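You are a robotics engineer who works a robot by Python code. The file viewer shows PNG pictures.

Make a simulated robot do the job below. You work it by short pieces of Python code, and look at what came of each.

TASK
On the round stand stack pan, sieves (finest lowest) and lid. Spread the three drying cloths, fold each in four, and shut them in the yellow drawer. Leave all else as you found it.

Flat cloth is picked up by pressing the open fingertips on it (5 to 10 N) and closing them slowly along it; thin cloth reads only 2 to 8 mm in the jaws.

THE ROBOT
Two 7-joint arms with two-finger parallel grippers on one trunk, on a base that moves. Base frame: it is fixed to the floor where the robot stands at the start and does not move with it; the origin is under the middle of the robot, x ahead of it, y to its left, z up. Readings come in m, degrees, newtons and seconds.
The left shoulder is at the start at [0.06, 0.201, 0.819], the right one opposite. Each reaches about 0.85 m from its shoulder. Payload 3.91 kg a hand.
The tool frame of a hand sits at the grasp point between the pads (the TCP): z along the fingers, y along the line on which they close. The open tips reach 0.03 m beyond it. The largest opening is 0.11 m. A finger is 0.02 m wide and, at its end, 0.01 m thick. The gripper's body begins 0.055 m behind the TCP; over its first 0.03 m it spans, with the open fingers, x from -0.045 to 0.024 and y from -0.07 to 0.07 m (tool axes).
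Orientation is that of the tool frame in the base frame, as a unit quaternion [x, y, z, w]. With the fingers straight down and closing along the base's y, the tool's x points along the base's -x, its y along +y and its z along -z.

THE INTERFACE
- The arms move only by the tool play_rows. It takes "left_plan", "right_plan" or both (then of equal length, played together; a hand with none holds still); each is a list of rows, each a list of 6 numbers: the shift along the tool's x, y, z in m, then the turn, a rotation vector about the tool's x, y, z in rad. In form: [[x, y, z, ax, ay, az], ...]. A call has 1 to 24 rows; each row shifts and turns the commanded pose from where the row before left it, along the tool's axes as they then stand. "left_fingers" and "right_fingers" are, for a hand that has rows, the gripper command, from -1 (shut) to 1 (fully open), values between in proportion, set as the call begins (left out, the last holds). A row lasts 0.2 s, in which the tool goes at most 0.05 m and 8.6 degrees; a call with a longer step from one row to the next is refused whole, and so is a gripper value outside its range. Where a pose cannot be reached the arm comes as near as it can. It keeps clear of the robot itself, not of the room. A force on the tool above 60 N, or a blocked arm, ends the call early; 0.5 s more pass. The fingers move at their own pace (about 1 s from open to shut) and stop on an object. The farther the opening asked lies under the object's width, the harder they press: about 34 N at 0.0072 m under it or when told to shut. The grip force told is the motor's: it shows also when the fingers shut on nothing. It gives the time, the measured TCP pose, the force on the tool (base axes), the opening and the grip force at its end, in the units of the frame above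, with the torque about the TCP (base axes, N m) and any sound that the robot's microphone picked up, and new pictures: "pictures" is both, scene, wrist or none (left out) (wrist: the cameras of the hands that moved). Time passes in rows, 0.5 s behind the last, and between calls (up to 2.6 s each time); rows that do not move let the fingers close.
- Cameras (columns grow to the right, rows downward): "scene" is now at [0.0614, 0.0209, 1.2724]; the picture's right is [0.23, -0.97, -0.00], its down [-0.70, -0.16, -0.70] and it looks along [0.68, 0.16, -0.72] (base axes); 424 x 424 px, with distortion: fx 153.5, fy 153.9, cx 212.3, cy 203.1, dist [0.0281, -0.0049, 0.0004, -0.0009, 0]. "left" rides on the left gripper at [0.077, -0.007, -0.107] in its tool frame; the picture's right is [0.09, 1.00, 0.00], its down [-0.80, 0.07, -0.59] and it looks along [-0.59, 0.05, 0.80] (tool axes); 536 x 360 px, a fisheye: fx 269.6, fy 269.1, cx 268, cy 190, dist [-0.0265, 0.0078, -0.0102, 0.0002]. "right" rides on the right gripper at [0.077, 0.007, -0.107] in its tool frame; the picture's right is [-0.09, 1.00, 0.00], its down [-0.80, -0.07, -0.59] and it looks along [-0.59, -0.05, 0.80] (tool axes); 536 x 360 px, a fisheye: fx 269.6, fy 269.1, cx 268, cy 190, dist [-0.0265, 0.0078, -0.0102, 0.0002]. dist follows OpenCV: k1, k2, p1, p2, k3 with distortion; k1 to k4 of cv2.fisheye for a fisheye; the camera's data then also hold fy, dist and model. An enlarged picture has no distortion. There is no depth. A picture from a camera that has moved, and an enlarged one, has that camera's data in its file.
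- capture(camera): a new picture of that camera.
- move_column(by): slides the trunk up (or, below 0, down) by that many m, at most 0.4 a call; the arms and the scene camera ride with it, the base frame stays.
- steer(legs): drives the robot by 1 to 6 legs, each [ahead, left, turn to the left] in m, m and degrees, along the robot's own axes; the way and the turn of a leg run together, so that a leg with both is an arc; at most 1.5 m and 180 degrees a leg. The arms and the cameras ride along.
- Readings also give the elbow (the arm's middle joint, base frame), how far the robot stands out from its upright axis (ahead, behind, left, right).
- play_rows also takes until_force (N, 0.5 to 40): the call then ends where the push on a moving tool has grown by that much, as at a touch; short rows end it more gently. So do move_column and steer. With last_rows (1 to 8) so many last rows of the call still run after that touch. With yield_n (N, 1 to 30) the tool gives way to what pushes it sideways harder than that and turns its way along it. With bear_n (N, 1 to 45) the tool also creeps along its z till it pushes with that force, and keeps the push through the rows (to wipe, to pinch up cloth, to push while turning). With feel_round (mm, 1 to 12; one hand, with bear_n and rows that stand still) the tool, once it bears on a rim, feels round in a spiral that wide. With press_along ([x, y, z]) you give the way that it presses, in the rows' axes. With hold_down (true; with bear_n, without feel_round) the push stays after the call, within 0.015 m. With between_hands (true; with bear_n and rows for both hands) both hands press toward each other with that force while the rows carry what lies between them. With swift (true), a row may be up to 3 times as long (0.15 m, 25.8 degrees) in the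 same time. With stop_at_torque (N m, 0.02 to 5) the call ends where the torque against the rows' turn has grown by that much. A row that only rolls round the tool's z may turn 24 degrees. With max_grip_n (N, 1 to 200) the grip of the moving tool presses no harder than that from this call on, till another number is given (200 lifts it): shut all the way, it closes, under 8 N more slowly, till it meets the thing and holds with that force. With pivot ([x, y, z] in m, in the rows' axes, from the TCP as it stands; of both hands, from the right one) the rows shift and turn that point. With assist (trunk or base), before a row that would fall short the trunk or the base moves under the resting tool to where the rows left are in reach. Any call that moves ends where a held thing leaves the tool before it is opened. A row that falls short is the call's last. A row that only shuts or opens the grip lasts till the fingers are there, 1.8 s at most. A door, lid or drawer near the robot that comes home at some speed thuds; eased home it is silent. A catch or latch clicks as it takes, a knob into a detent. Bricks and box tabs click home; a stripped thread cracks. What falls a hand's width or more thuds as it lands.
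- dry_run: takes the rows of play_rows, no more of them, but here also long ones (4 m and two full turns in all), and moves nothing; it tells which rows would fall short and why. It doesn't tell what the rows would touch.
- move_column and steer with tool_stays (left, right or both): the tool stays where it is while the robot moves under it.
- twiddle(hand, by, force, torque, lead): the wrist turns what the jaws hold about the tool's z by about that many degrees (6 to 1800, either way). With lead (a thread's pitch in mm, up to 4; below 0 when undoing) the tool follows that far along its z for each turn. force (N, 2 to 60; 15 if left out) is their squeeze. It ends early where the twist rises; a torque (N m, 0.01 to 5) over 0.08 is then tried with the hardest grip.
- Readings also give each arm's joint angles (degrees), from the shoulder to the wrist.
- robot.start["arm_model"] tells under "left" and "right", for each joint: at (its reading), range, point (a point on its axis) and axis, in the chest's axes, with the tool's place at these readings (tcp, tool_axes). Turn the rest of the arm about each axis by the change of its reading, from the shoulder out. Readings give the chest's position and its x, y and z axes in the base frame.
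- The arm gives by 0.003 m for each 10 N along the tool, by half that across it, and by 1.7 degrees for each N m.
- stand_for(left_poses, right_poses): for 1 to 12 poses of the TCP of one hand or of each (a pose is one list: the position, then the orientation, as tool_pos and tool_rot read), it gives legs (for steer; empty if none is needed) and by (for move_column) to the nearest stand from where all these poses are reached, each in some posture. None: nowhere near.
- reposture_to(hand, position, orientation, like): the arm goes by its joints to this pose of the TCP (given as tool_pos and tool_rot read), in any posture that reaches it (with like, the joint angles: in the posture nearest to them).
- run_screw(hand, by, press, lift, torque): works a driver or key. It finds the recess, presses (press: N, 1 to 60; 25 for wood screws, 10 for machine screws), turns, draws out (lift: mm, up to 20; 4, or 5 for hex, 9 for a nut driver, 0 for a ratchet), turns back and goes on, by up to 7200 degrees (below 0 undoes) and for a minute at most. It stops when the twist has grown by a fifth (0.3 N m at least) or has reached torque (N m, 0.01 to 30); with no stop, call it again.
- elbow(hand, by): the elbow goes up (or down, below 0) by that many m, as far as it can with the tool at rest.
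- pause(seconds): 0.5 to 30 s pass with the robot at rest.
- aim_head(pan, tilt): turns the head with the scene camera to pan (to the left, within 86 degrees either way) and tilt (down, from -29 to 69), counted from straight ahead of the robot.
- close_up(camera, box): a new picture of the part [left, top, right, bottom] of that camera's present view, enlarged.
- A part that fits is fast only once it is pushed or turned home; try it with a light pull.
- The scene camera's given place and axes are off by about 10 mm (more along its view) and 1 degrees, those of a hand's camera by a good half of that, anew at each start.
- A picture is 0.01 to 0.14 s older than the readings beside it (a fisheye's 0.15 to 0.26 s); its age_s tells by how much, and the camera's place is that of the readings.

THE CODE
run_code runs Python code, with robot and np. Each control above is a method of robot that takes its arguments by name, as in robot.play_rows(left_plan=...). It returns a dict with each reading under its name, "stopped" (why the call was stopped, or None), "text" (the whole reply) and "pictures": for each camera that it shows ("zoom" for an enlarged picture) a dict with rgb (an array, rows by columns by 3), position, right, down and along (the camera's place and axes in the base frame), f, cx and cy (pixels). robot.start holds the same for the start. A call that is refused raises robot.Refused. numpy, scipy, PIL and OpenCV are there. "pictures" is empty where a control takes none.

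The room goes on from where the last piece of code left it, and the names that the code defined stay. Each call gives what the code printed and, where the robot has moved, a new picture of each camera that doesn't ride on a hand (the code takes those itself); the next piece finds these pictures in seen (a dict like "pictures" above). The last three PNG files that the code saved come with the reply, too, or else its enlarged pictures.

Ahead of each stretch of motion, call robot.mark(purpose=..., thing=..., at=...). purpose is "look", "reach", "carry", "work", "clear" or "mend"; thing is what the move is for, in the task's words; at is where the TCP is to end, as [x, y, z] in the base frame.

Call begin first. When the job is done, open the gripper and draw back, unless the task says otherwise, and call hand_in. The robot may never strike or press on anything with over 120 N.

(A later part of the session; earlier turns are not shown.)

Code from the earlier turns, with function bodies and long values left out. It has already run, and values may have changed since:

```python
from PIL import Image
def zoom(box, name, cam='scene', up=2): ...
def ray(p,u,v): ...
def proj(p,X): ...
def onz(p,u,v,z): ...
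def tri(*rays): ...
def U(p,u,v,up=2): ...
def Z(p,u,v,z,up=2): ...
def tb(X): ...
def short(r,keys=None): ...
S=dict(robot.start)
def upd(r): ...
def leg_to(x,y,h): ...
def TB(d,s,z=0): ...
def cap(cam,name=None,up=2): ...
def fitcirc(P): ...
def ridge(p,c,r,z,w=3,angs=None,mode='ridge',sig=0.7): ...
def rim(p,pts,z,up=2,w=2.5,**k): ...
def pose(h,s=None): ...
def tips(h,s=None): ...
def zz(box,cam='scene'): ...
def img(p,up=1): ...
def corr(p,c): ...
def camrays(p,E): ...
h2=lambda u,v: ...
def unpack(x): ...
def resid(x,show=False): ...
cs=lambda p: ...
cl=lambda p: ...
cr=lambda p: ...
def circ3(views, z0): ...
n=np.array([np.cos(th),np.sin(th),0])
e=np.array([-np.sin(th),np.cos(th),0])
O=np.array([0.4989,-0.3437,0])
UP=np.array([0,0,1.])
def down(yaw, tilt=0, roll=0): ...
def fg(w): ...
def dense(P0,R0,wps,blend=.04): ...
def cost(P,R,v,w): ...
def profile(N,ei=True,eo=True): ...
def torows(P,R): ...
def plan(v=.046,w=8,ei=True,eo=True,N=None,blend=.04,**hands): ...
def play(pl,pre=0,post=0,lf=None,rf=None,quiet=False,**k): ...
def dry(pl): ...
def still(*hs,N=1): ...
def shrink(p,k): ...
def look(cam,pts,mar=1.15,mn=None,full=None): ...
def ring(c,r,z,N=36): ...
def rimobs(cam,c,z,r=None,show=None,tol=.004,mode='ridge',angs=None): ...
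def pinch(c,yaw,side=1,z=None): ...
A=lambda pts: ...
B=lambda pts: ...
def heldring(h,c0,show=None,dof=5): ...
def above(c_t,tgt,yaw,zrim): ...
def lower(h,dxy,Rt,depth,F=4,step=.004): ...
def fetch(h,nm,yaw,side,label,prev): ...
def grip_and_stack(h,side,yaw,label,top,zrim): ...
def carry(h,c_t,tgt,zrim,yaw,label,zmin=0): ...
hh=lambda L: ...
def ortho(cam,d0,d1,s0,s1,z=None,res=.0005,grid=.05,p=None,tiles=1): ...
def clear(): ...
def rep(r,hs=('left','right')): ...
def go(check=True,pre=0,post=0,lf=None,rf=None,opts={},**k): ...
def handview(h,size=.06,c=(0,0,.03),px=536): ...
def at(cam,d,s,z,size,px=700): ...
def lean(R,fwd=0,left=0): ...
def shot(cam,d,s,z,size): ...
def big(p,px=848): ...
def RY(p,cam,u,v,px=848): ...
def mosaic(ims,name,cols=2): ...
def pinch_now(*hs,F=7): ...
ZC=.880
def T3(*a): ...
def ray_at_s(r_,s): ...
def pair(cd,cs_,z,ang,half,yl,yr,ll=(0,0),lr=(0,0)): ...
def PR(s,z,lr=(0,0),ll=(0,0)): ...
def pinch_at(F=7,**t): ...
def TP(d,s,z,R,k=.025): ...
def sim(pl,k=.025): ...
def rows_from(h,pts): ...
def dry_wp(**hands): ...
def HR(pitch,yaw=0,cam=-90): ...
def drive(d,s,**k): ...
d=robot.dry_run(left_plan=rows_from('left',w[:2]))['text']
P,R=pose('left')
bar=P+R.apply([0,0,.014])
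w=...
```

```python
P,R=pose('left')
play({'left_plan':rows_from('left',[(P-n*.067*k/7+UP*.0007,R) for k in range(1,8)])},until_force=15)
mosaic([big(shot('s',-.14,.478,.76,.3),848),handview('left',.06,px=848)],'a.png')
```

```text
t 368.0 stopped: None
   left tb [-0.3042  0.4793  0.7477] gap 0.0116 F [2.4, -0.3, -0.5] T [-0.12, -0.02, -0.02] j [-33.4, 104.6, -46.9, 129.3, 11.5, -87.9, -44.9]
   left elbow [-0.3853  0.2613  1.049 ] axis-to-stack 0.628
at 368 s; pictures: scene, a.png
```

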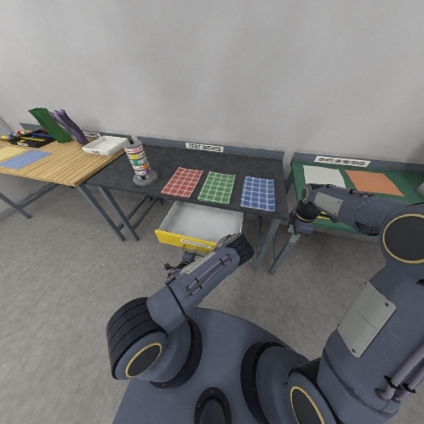

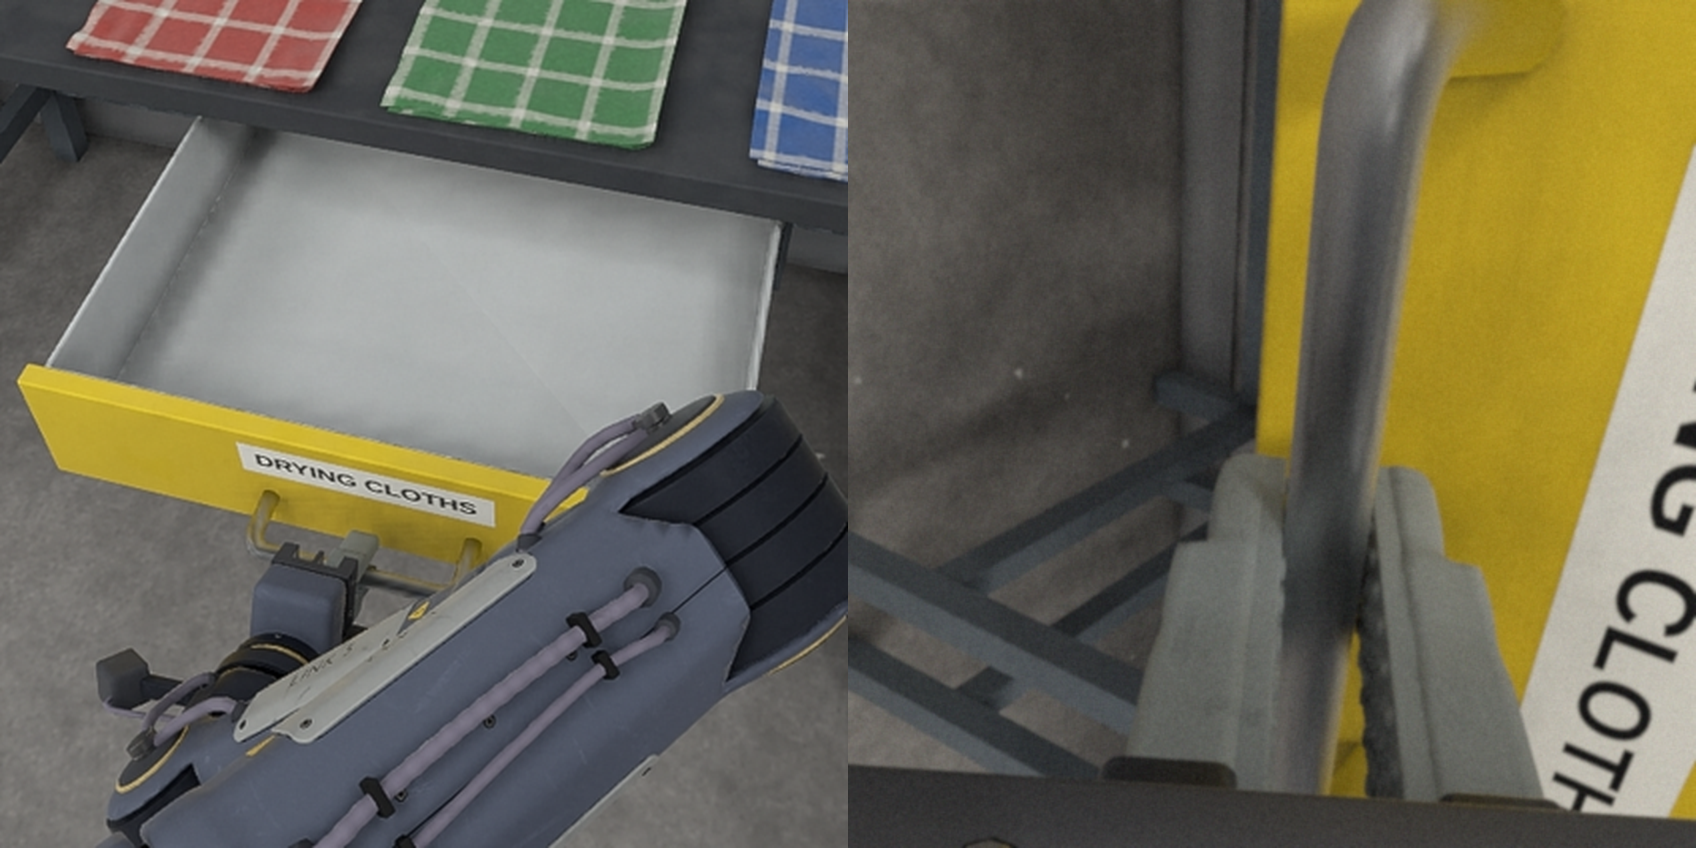

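```python
robot.mark(purpose='clear',thing='yellow drawer handle',at=list(map(float,TB(-.31,.49,.95))))
P,R=pose('left');bar=P+R.apply([0,0,.014])
w=[(bar-HR(40).apply([0,0,.02]),HR(40)),(bar-HR(50).apply([0,0,.045]),HR(50)),(TB(-.325,.485,.86),HR(66)),(TB(-.29,.47,.95),HR(78))]
pl=plan(left=w,v=.04,blend=.015);r=dry(pl)
if 'every row' in r['text']:
    play(pl,pre=1,lf=.036)
mosaic([big(robot.capture(camera='scene')['pictures']['scene'],848),img(robot.capture(camera='left')['pictures']['left']).resize((900,604),Image.LANCZOS)],'a.png')
```

```text
dry 9 every row is in reach
t 371.9 stopped: None
   left tb [-0.2911  0.4685  0.9495] gap 0.0356 F [-0.1, 0.5, 0.3] T [-0.08, 0.01, -0.01] j [-61.0, 56.6, -84.0, 118.4, -122.2, -47.1, 39.2]
   left elbow [-0.5209  0.2901  1.328 ] axis-to-stack 0.628
at 372 s; pictures: scene, a.png
```

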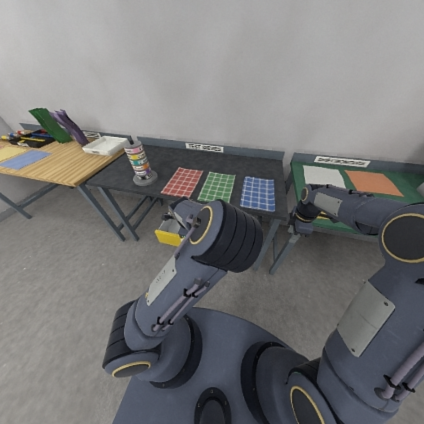

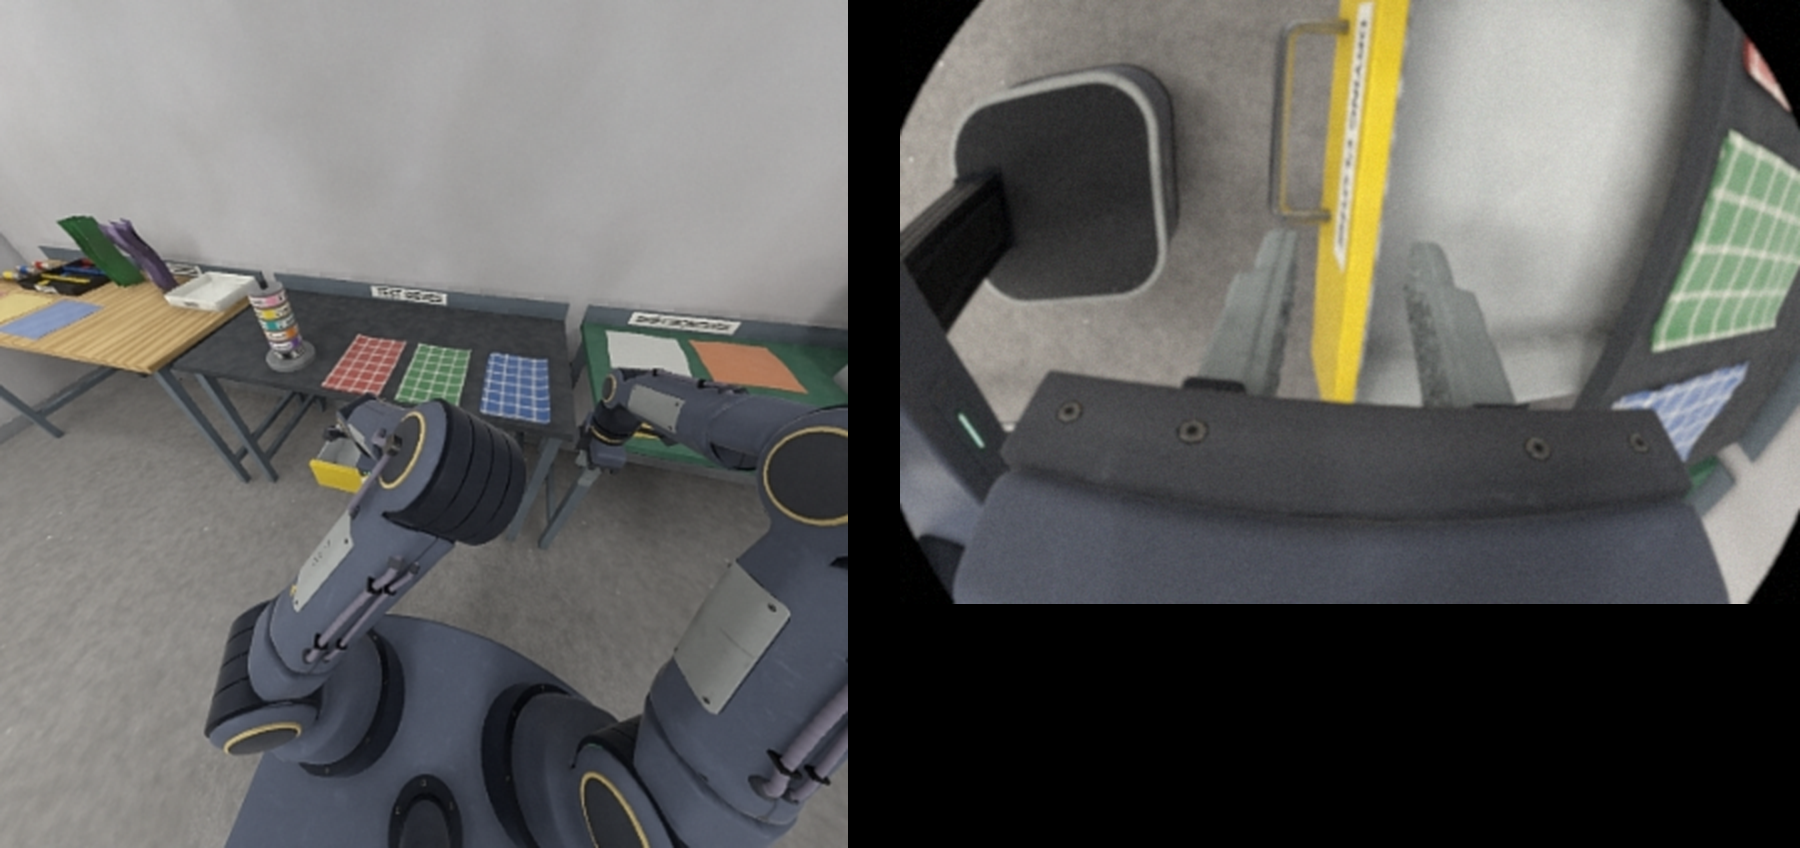

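```python
robot.mark(purpose='reach',thing='blue drying cloth',at=list(map(float,TB(-.2,.34,1.0))))
r=upd(robot.reposture_to(hand='left',position=list(map(float,TB(-.2,.34,1.0))),orientation=list(map(float,down(-90).as_quat())),like=[-15,35,20,100,-35,62,-15]));rep(r,['left'])
ps=shot('s',-.13,.478,.76,.3);pr=shot('r',-.13,.35,.76,.17);pl_=shot('l',-.13,.45,.76,.2)
mosaic([big(ps,800),big(pr,800)],'a.png');mosaic([big(pl_,800),img(robot.capture(camera='left')['pictures']['left']).resize((900,604),Image.LANCZOS)],'b.png')
```

```text
t 376.0 stopped: None
   left tb [-0.2003  0.3401  0.9996] gap 0.0356 F [-0.3, 0.4, 0.7] T [-0.05, -0.03, 0.0] j [5.5, 47.1, 41.0, 82.1, -48.0, 76.8, -43.8]
   left elbow [-0.4135  0.56    1.276 ] axis-to-stack 0.661
at 376 s; pictures: scene, a.png, b.png
```

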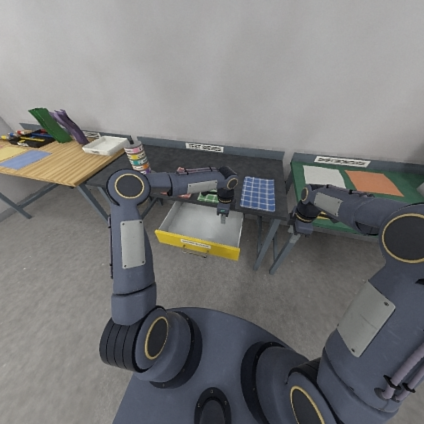

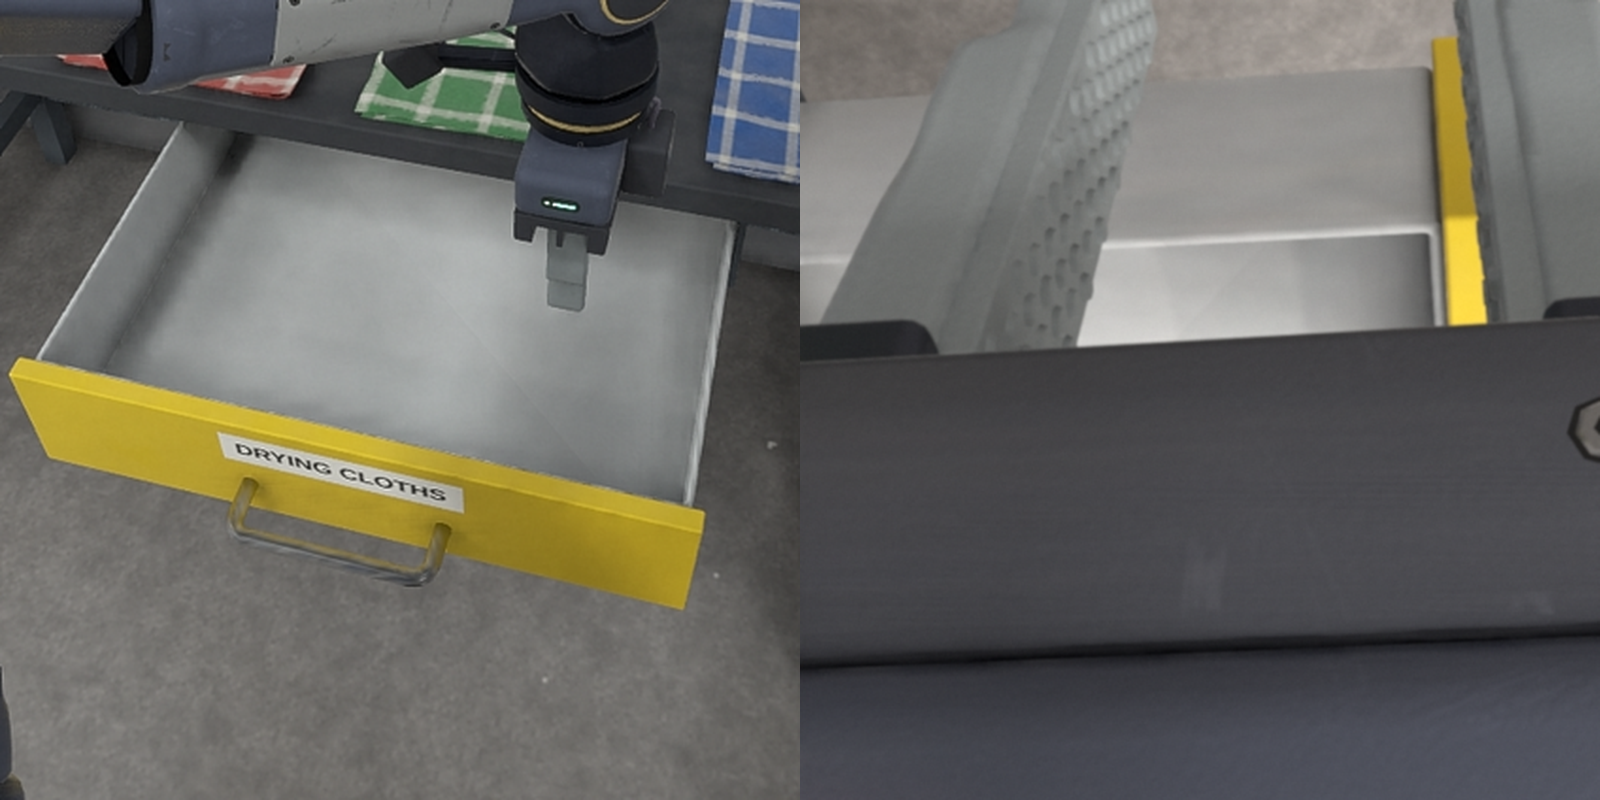

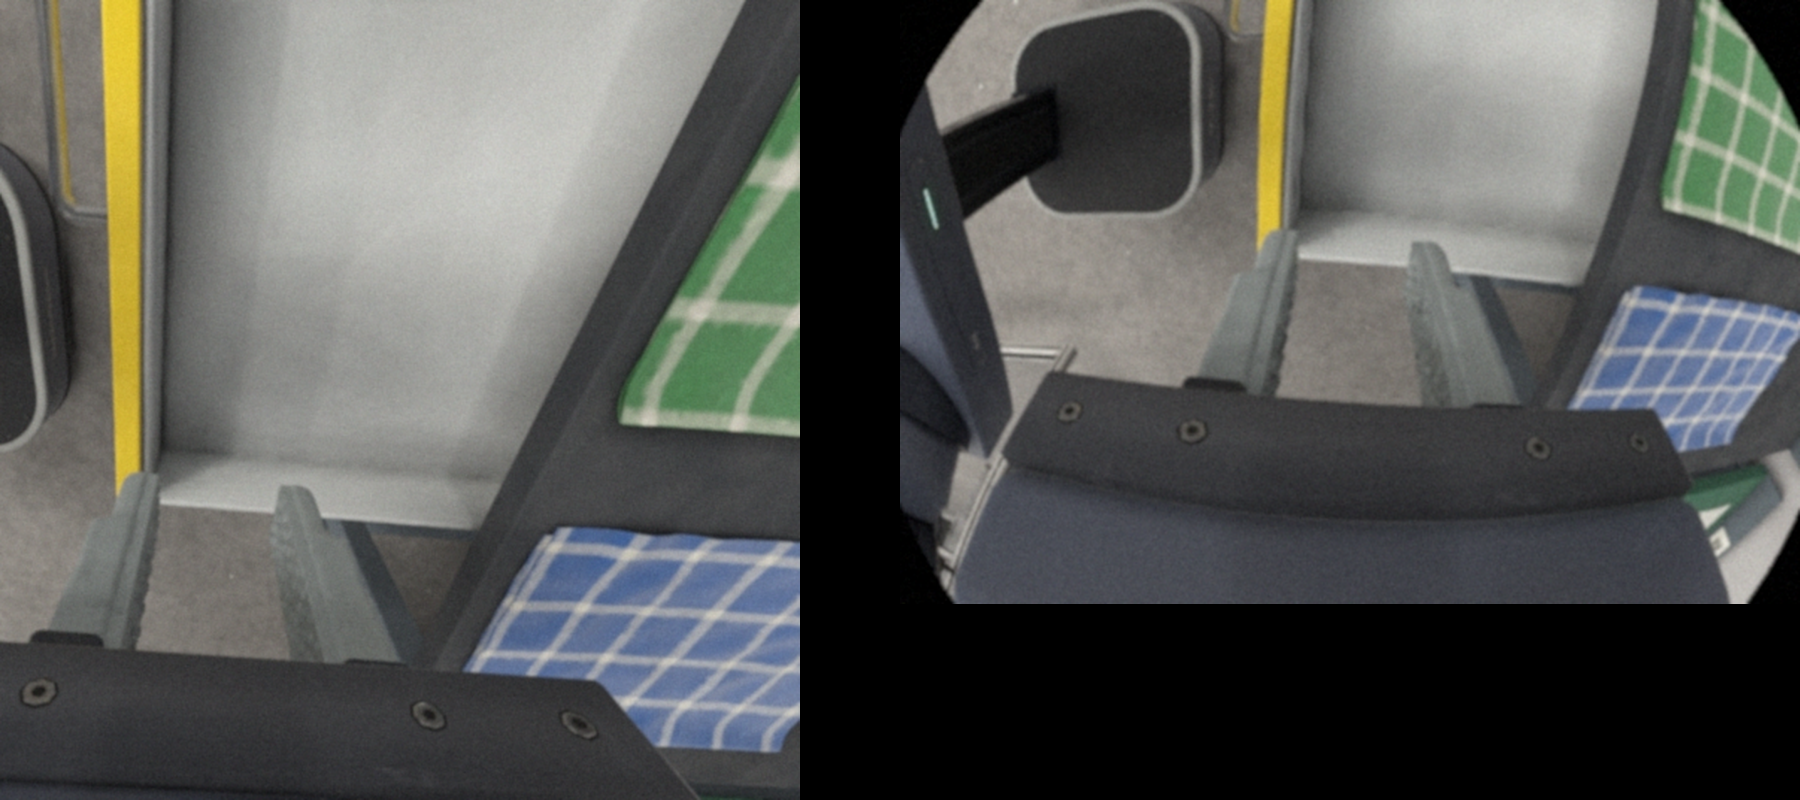

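```python
T3((ps,'s',703,529),(pr,'r',675,213));T3((ps,'s',684,609),(pr,'r',655,38));T3((ps,'s',705,512),(pr,'r',648,215));T3((ps,'s',687,504),(pr,'r',631,232))
def onplane(p,c,u,v,ax,val):
    o_,v_=RY(p,c,u,v,800);a={'z':UP,'s':e,'d':n}[ax];t=(val-(o_-O)@a)/(v_@a) if ax!='z' else (val-o_[2])/v_[2];return tb(o_+v_*t)
for z in(.805,):
    print('rim',onplane(ps,'s',42,355,'z',z),onplane(ps,'s',183,125,'z',z),onplane(ps,'s',690,500,'z',z),onplane(ps,'s',732,222,'z',z),onplane(pl_,'l',163,500,'z',z),onplane(pl_,'l',470,526,'z',z))
for z in(.712,.72,.728):
    print(z,'floor edge',onplane(ps,'s',108,365,'z',z),onplane(ps,'s',215,170,'z',z),onplane(pl_,'l',163,452,'z',z),onplane(pl_,'l',500,482,'z',z),onplane(pl_,'l',176,20,'z',z))
```

```text
[-0.254   0.2409  0.812 ] [0.0012, 0.0012]
[-0.2543  0.2421  0.7037] [0.003, 0.003]
[-0.2441  0.2407  0.8134] [0.0002, 0.0002]
[-0.2383  0.2523  0.8087] [0.0005, 0.0005]
rim [-0.2311  0.706   0.805 ] [0.0068 0.7034 0.805 ] [-0.2335  0.2505  0.805 ] [0.0075 0.2501 0.805 ] [-0.2305  0.2511  0.805 ] [-0.0055  0.2498  0.805 ]
0.712 floor edge [-0.1734  0.7059  0.712 ] [0.0439 0.7063 0.712 ] [-0.2387  0.2474  0.712 ] [0.0663 0.2461 0.712 ] [-0.2378  0.4999  0.712 ]
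0.72 floor edge [-0.178   0.7017  0.72  ] [0.0371 0.7021 0.72  ] [-0.2381  0.2508  0.72  ] [0.0607 0.2495 0.72  ] [-0.2372  0.4981  0.72  ]
0.728 floor edge [-0.1827  0.6975  0.728 ] [0.0303 0.6979 0.728 ] [-0.2374  0.2542  0.728 ] [0.055 0.253 0.728] [-0.2366  0.4963  0.728 ]
at 376 s; pictures: none, as the robot has not moved
```

```python
def base(): 
    x,y,h=S['robot x, y, heading'];return tb(np.array([x,y,0]))
def test(bd,bs,pick,lay,half=.088,ln=0):
    b0=base();off=n*(b0[0]-bd)+e*(b0[1]-bs)
    W=[pair(.17,pick,.93,0,half,-90,90),pair(.17,pick,.88,0,half,-90,90),pair(.15,pick,1.07,0,half,-90,90),pair(-.04,lay,1.04,0,half,-90,90),pair(-.04,lay,.9,0,half,-90,90),pair(-.2,lay,.765,0,half,-90,90,(ln,0),(ln,0))]
    d=robot.dry_run(left_plan=rows_from('left',[(w[0][0]+off,w[0][1]) for w in W]),right_plan=rows_from('right',[(w[1][0]+off,w[1][1]) for w in W]));print(bd,bs,pick,lay,ln,d['text'][:260])
for bd in(-.48,-.5,-.52):
    test(bd,.26,.177,.368);test(bd,.26,.177,.368,ln=-12);test(bd,.58,.451,.587);test(bd,.58,.709,.587)
```

```text
-0.48 0.26 0.177 0.368 0 every row is in reach
-0.48 0.26 0.177 0.368 -12 every row is in reach
-0.48 0.58 0.451 0.587 0 every row is in reach
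-0.48 0.58 0.709 0.587 0 every row is in reach
-0.5 0.26 0.177 0.368 0 every row is in reach
-0.5 0.26 0.177 0.368 -12 every row is in reach
-0.5 0.58 0.451 0.587 0 left hand would fall short: row 1, 3 (row 1: joint 4 at its end (1 is at the shoulder); short by 0.007 m and 0.0 degrees; another posture of the arm reaches the last pose; with assist the robot looks for a place from which the rows are in reach)
-0.5 0.58 0.709 0.587 0 right hand would fall short: row 1, 3 (row 1: joint 4 at its end (1 is at the shoulder); short by 0.007 m and 0.0 degrees; another posture of the arm reaches the last pose; with assist the robot looks for a place from which the rows are in reach)
-0.52 0.26 0.177 0.368 0 left hand would fall short: row 1, 2, 3 (row 1: joint 4 at its end (1 is at the shoulder); short by 0.011 m and 0.0 degrees; another posture of the arm reaches the last pose; with assist the robot looks for a place from which the rows are in reach)
-0.52 0.26 0.177 0.368 -12 left hand would fall short: row 1, 2, 3 (row 1: joint 4 at its end (1 is at the shoulder); short by 0.011 m and 0.0 degrees; another posture of the arm reaches the last pose; with assist the robot looks for a place from which the rows are in reach)
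-0.52 0.58 0.451 0.587 0 left hand would fall short: row 1, 2, 3 (row 1: joint 4 at its end (1 is at the shoulder); short by 0.028 m and 0.0 degrees; another posture of the arm reaches the last pose; with assist the robot looks for a place from which the rows are in reach)
-0.52 0.58 0.709 0.587 0 right hand would fall short: row 1, 2, 3 (row 1: joint 4 at its end (1 is at the shoulder); short by 0.03 m and 0.0 degrees; another posture of the arm reaches the last pose; with assist the robot looks for a place from which the rows are in reach)
at 376 s; pictures: scene
```

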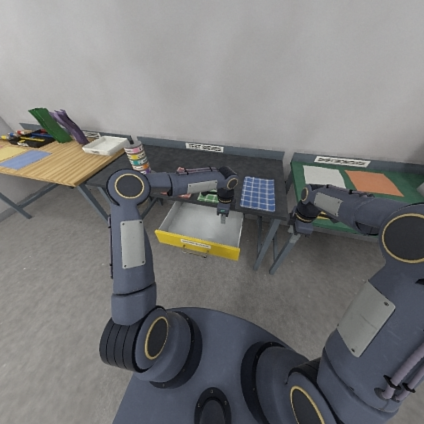

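```python
robot.mark(purpose='reach',thing='blue drying cloth',at=list(map(float,TB(.175,.262,ZC))))
r=drive(-.48,.255)
for h in('left','right'):print(h,tb(pose(h)[0]))
mosaic([ortho('s',-.03,.40,-.0,.40,res=.0005),big(robot.capture(camera='scene')['pictures']['scene'],848)],'a.png')
```

```text
None [-0.4732  0.2483  0.    ] -13.4
left [0.0465 0.3331 0.9991]
right [0.0203 0.0397 0.9998]
at 378 s; pictures: scene, a.png
```

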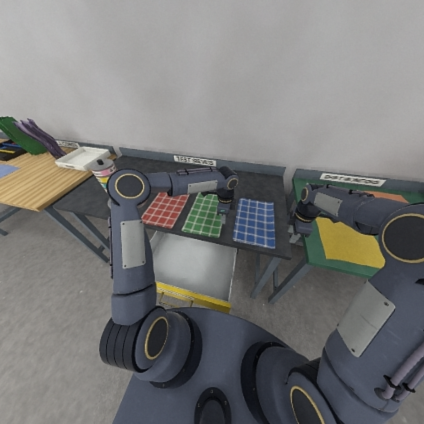

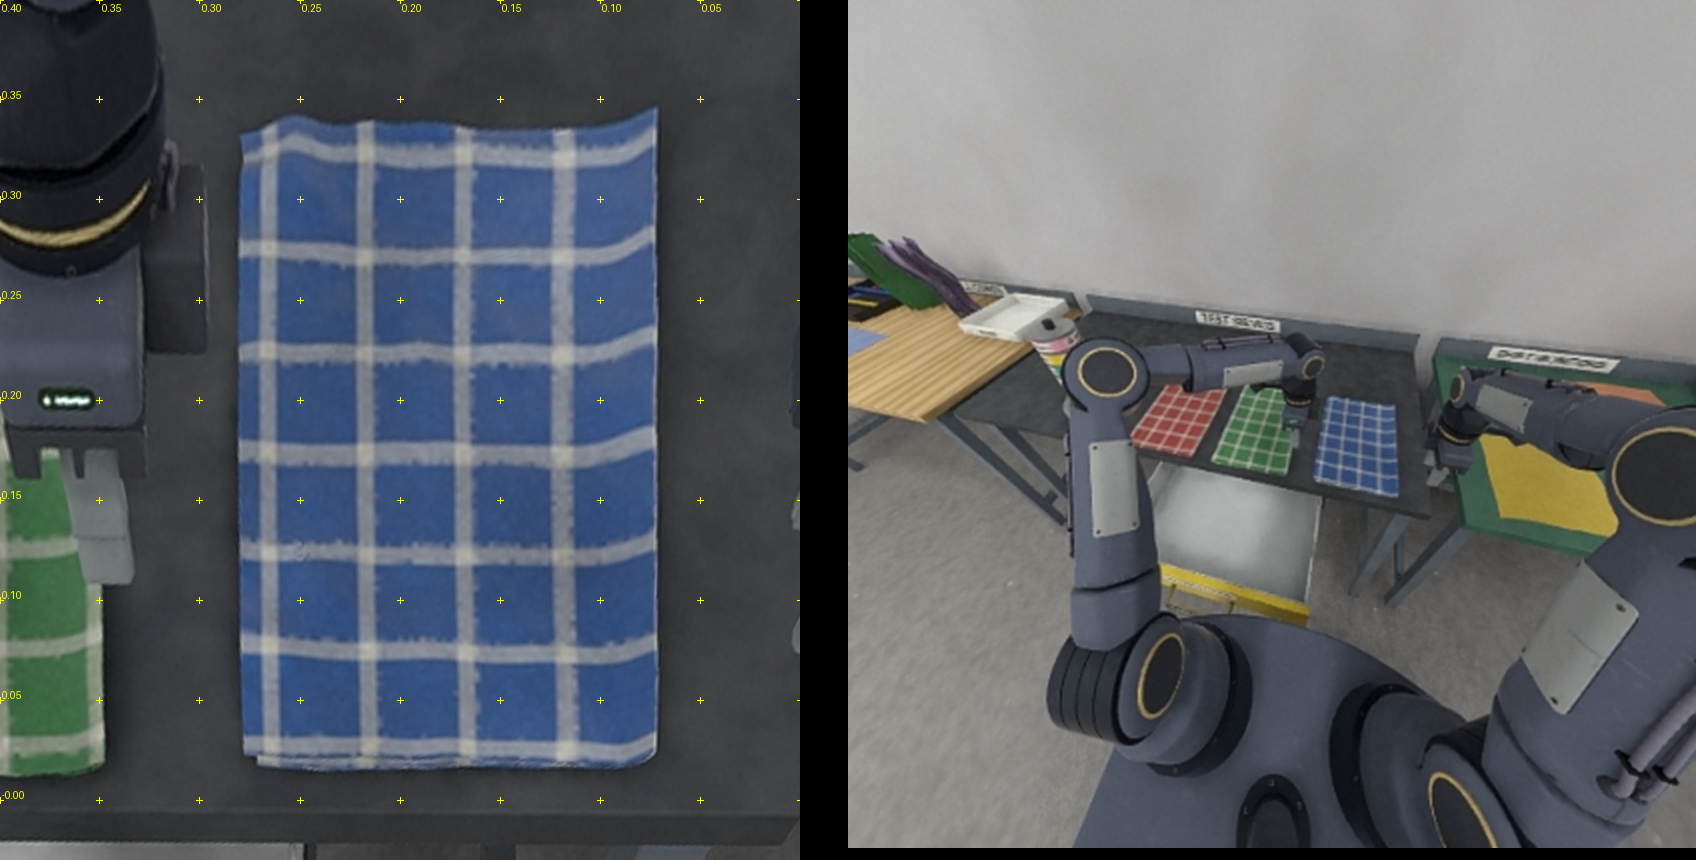

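```python
go(left=[(TB(.172,.262,.93),down(-90)),(TB(.176,.259,ZC+.011),down(-90))],right=[(TB(.172,.082,.93),down(90)),(TB(.176,.085,ZC+.011),down(90))],lf=.05,rf=.05,blend=.025,post=1)
mosaic([ortho('l',.10,.25,.2,.33,res=.00022,grid=.02),ortho('r',.10,.25,.02,.15,res=.00022,grid=.02),big(shot('s',.176,.172,.86,.13),680)],'b.png',3)
```

```text
t 380.2 stopped: None
   left tb [0.176  0.2584 0.8916] gap 0.0497 F [0.3, 0.4, 0.4] T [-0.06, 0.05, 0.0] j [-8.8, 78.9, 33.1, 36.4, -52.4, 81.0, -56.6]
   right tb [0.1758 0.0845 0.8913] gap 0.0502 F [-0.1, 0.0, 1.4] T [-0.06, -0.02, 0.0] j [-12.3, 65.3, -20.2, 50.9, -1.8, 66.3, -85.9]
   left elbow [-0.0851  0.4277  1.147 ] axis-to-stack 0.559
at 380 s; pictures: scene, b.png
```

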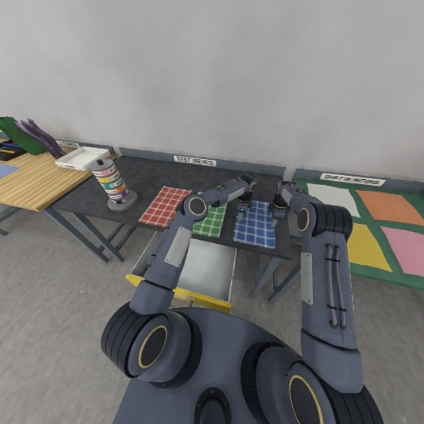

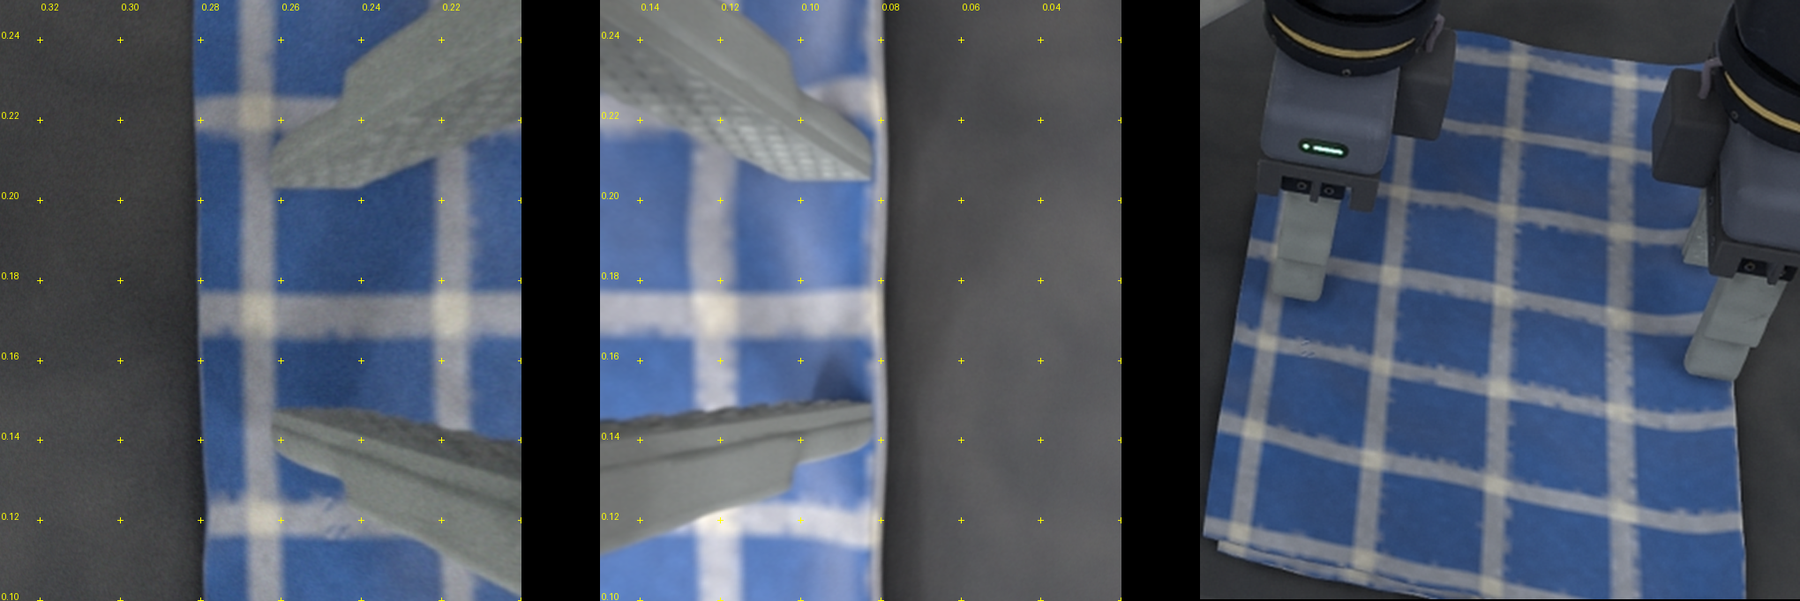

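```python
pinch_at(F=7,left=(.176,.259),right=(.176,.087))
mosaic([handview('left',.05,px=600),handview('right',.05,px=600),big(shot('s',.176,.172,.86,.17),600)],'a.png',3)
```

```text
touch z [0.8817, 0.8902] [[-0.4, 0.8, 3.1], [1.0, 1.3, 5.9]] None
touch z [0.8814, 0.89] [[-0.8, 1.4, 6.1], [0.7, 1.6, 6.7]] None
t 387.3 stopped: None
   left tb [0.1757 0.2592 0.8816] gap 0.0041 F [-1.0, 0.0, 6.6] T [-0.02, 0.01, -0.03] j [-8.3, 79.4, 32.7, 37.1, -52.3, 79.4, -56.7]
   right tb [0.1762 0.0871 0.8816] gap 0.0 F [0.8, 0.7, 6.4] T [0.02, 0.04, 0.0] j [-12.0, 66.4, -19.8, 50.8, -1.9, 65.2, -85.7]
   left elbow [-0.0834  0.4291  1.143 ] axis-to-stack 0.557
at 387 s; pictures: scene, a.png
```

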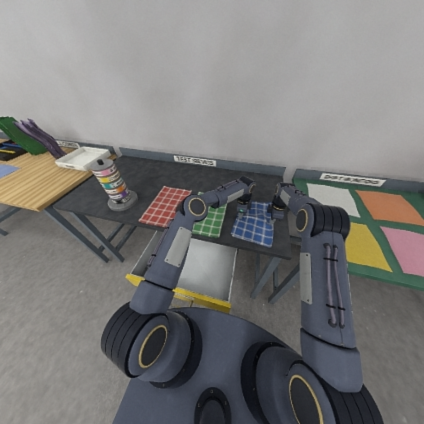

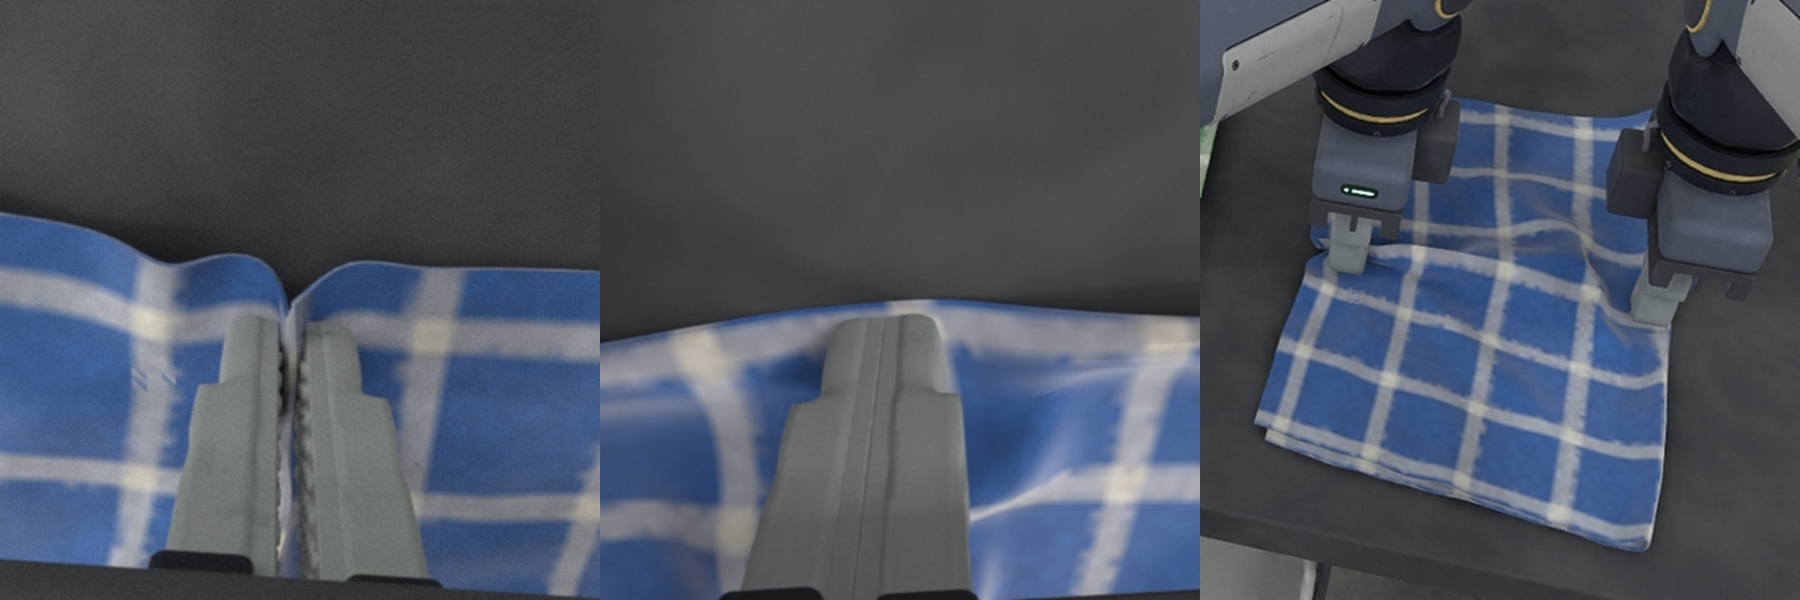

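```python
robot.mark(purpose='mend',thing='blue drying cloth',at=list(map(float,TB(.176,.108,ZC))))
go(right=[(TB(.176,.09,ZC+.028),down(90))],check=False)
go(right=[(TB(.176,.104,ZC+.028),down(90))],rf=.05,check=False)
mosaic([handview('right',.07,c=(0,0,.055),px=700),big(shot('s',.176,.13,.86,.09),700)],'a.png')
mosaic([ortho('s',-.01,.36,.02,.32,res=.00045),ortho('r',.04,.32,.02,.2,res=.00034,grid=.02)],'b.png')
```

```text
t 388.0 stopped: None
   right tb [0.1759 0.0902 0.9054] gap 0.0 F [0.1, -0.2, -0.3] T [0.04, 0.03, 0.01] j [-13.2, 64.6, -20.0, 50.1, -2.3, 68.1, -84.8]
t 388.7 stopped: None
   right tb [0.1759 0.1037 0.9079] gap 0.0497 F [-0.2, 0.3, 0.1] T [-0.05, -0.03, 0.0] j [-14.3, 65.2, -19.8, 49.4, -2.3, 68.9, -83.5]
at 389 s; pictures: scene, a.png, b.png
```

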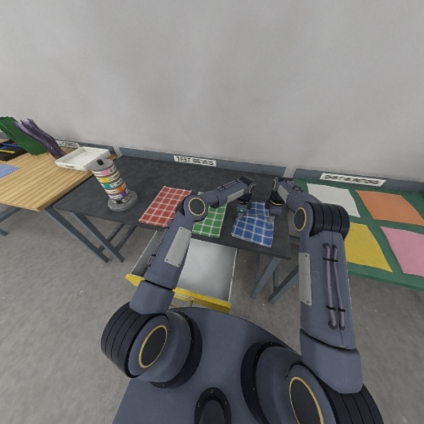

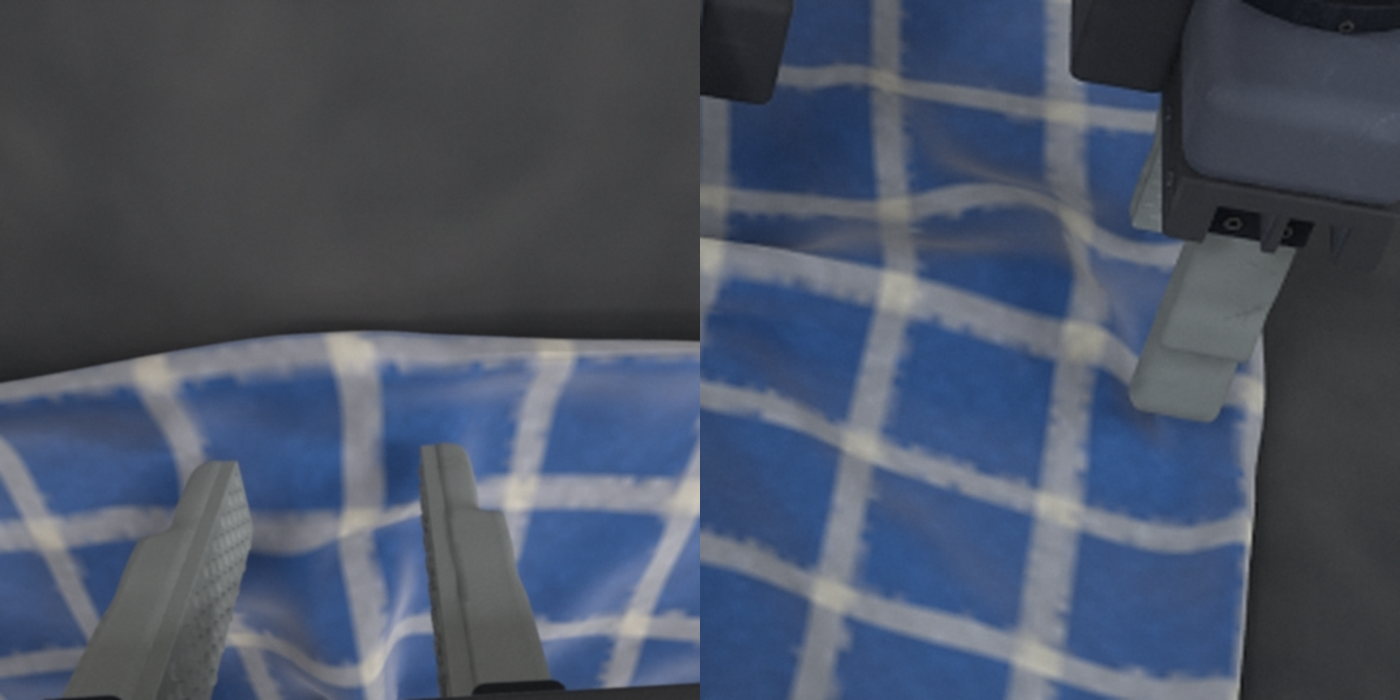

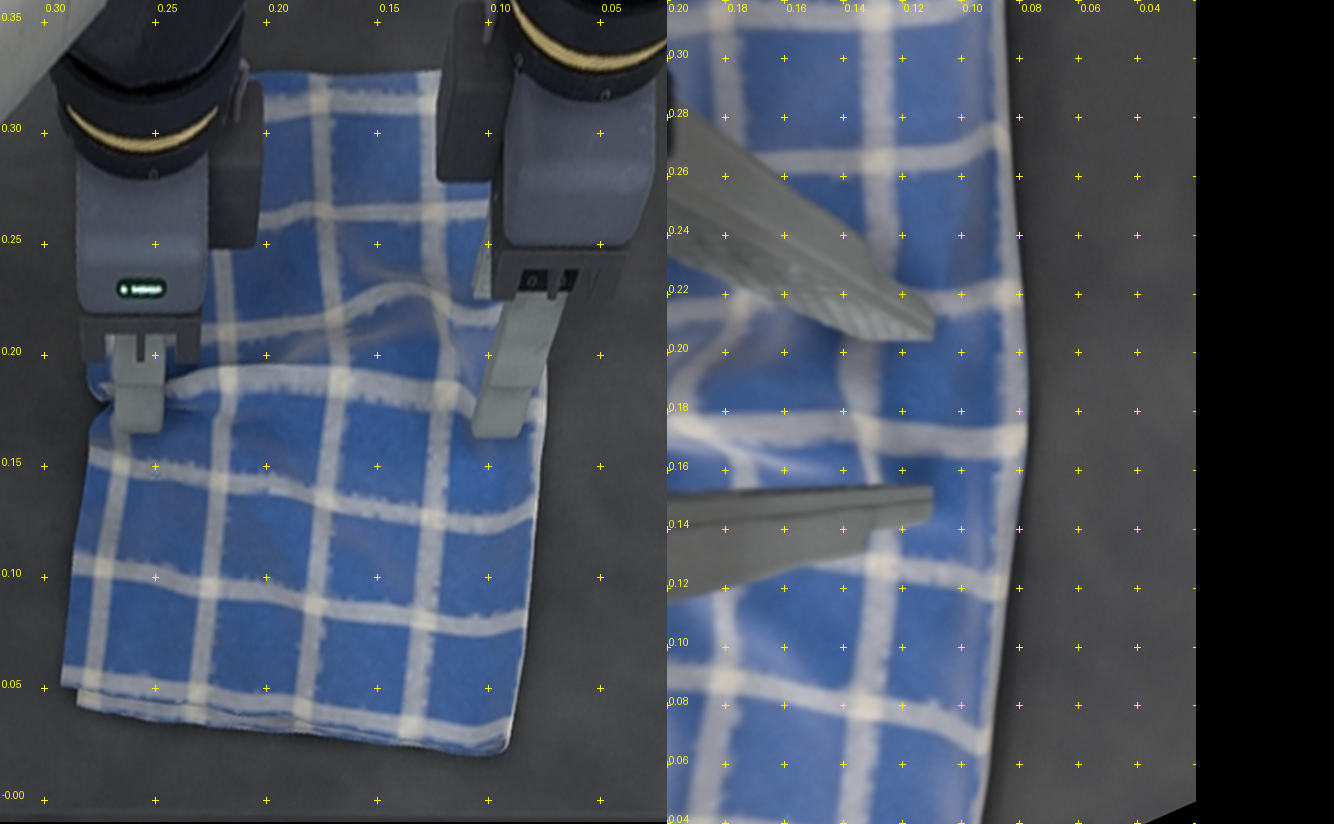

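```python
go(right=[(TB(.175,.104,ZC+.008),down(90))],check=False)
pinch_at(F=9,right=(.175,.104))
mosaic([handview('right',.06,px=700),big(shot('s',.176,.13,.86,.09),700)],'a.png')
```

```text
t 389.5 stopped: None
   right tb [0.1747 0.1043 0.8874] gap 0.0497 F [0.1, 0.3, -0.2] T [-0.03, 0.02, 0.01] j [-13.7, 66.3, -19.4, 51.0, -2.5, 65.6, -83.9]
touch z [0.8817] [[-1.1, 0.3, 10.0]] None
t 392.8 stopped: None
   right tb [0.1758 0.1039 0.8818] gap 0.0097 F [-0.6, 0.6, 9.3] T [-0.03, 0.08, 0.0] j [-13.2, 66.9, -19.1, 50.6, -2.5, 65.1, -84.1]
at 393 s; pictures: scene, a.png
```

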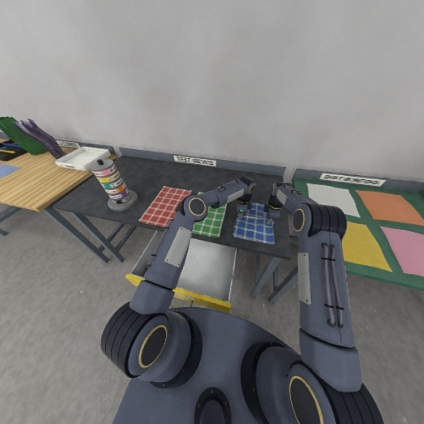

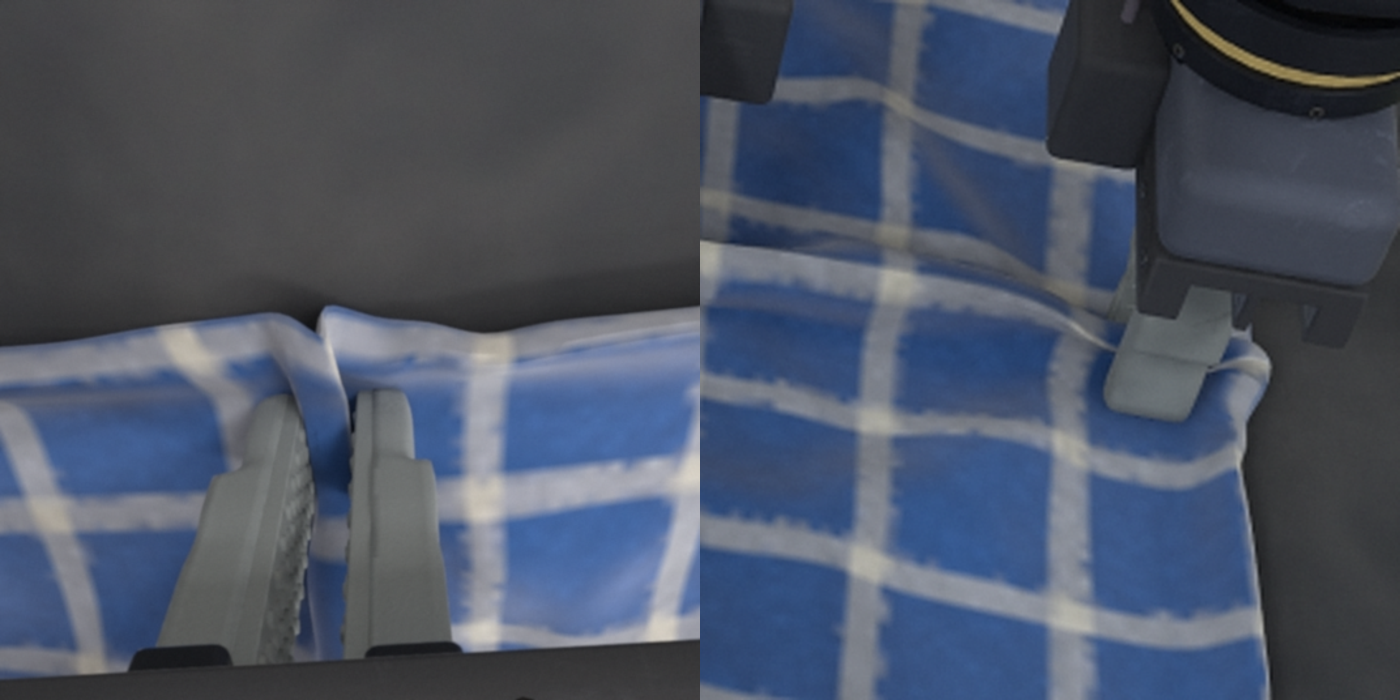

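```python
half=.078
robot.mark(purpose='work',thing='fold the blue drying cloth in four',at=list(map(float,TB(.14,.27,1.06))))
W=[pair(.176,.1815,.93,0,half,-90,90),pair(.17,.1815,1.03,0,half,-90,90),pair(.12,.21,1.06,0,half+.001,-90,90)]
go(left=[w[0] for w in W],right=[w[1] for w in W],v=.032,blend=.02,post=2)
mosaic([big(shot('s',.12,.2,.96,.14),700),handview('left',.08,c=(0,0,.1),px=700)],'a.png');handview('right',.08,c=(0,0,.1),px=700).save('b.png')
```

```text
t 395.2 stopped: None
   left tb [0.1212 0.2886 1.0572] gap 0.0041 F [-0.1, 0.2, 0.4] T [-0.05, -0.02, -0.04] j [-8.4, 57.7, 36.7, 49.7, -46.9, 92.4, -53.2]
   right tb [0.1201 0.1325 1.055 ] gap 0.0084 F [0.0, 0.2, -0.2] T [-0.01, -0.01, 0.01] j [-24.5, 48.0, -19.4, 57.5, -5.7, 80.0, -77.9]
   left elbow [-0.1296  0.4755  1.252 ] axis-to-stack 0.549
at 397 s; pictures: scene, a.png, b.png
```

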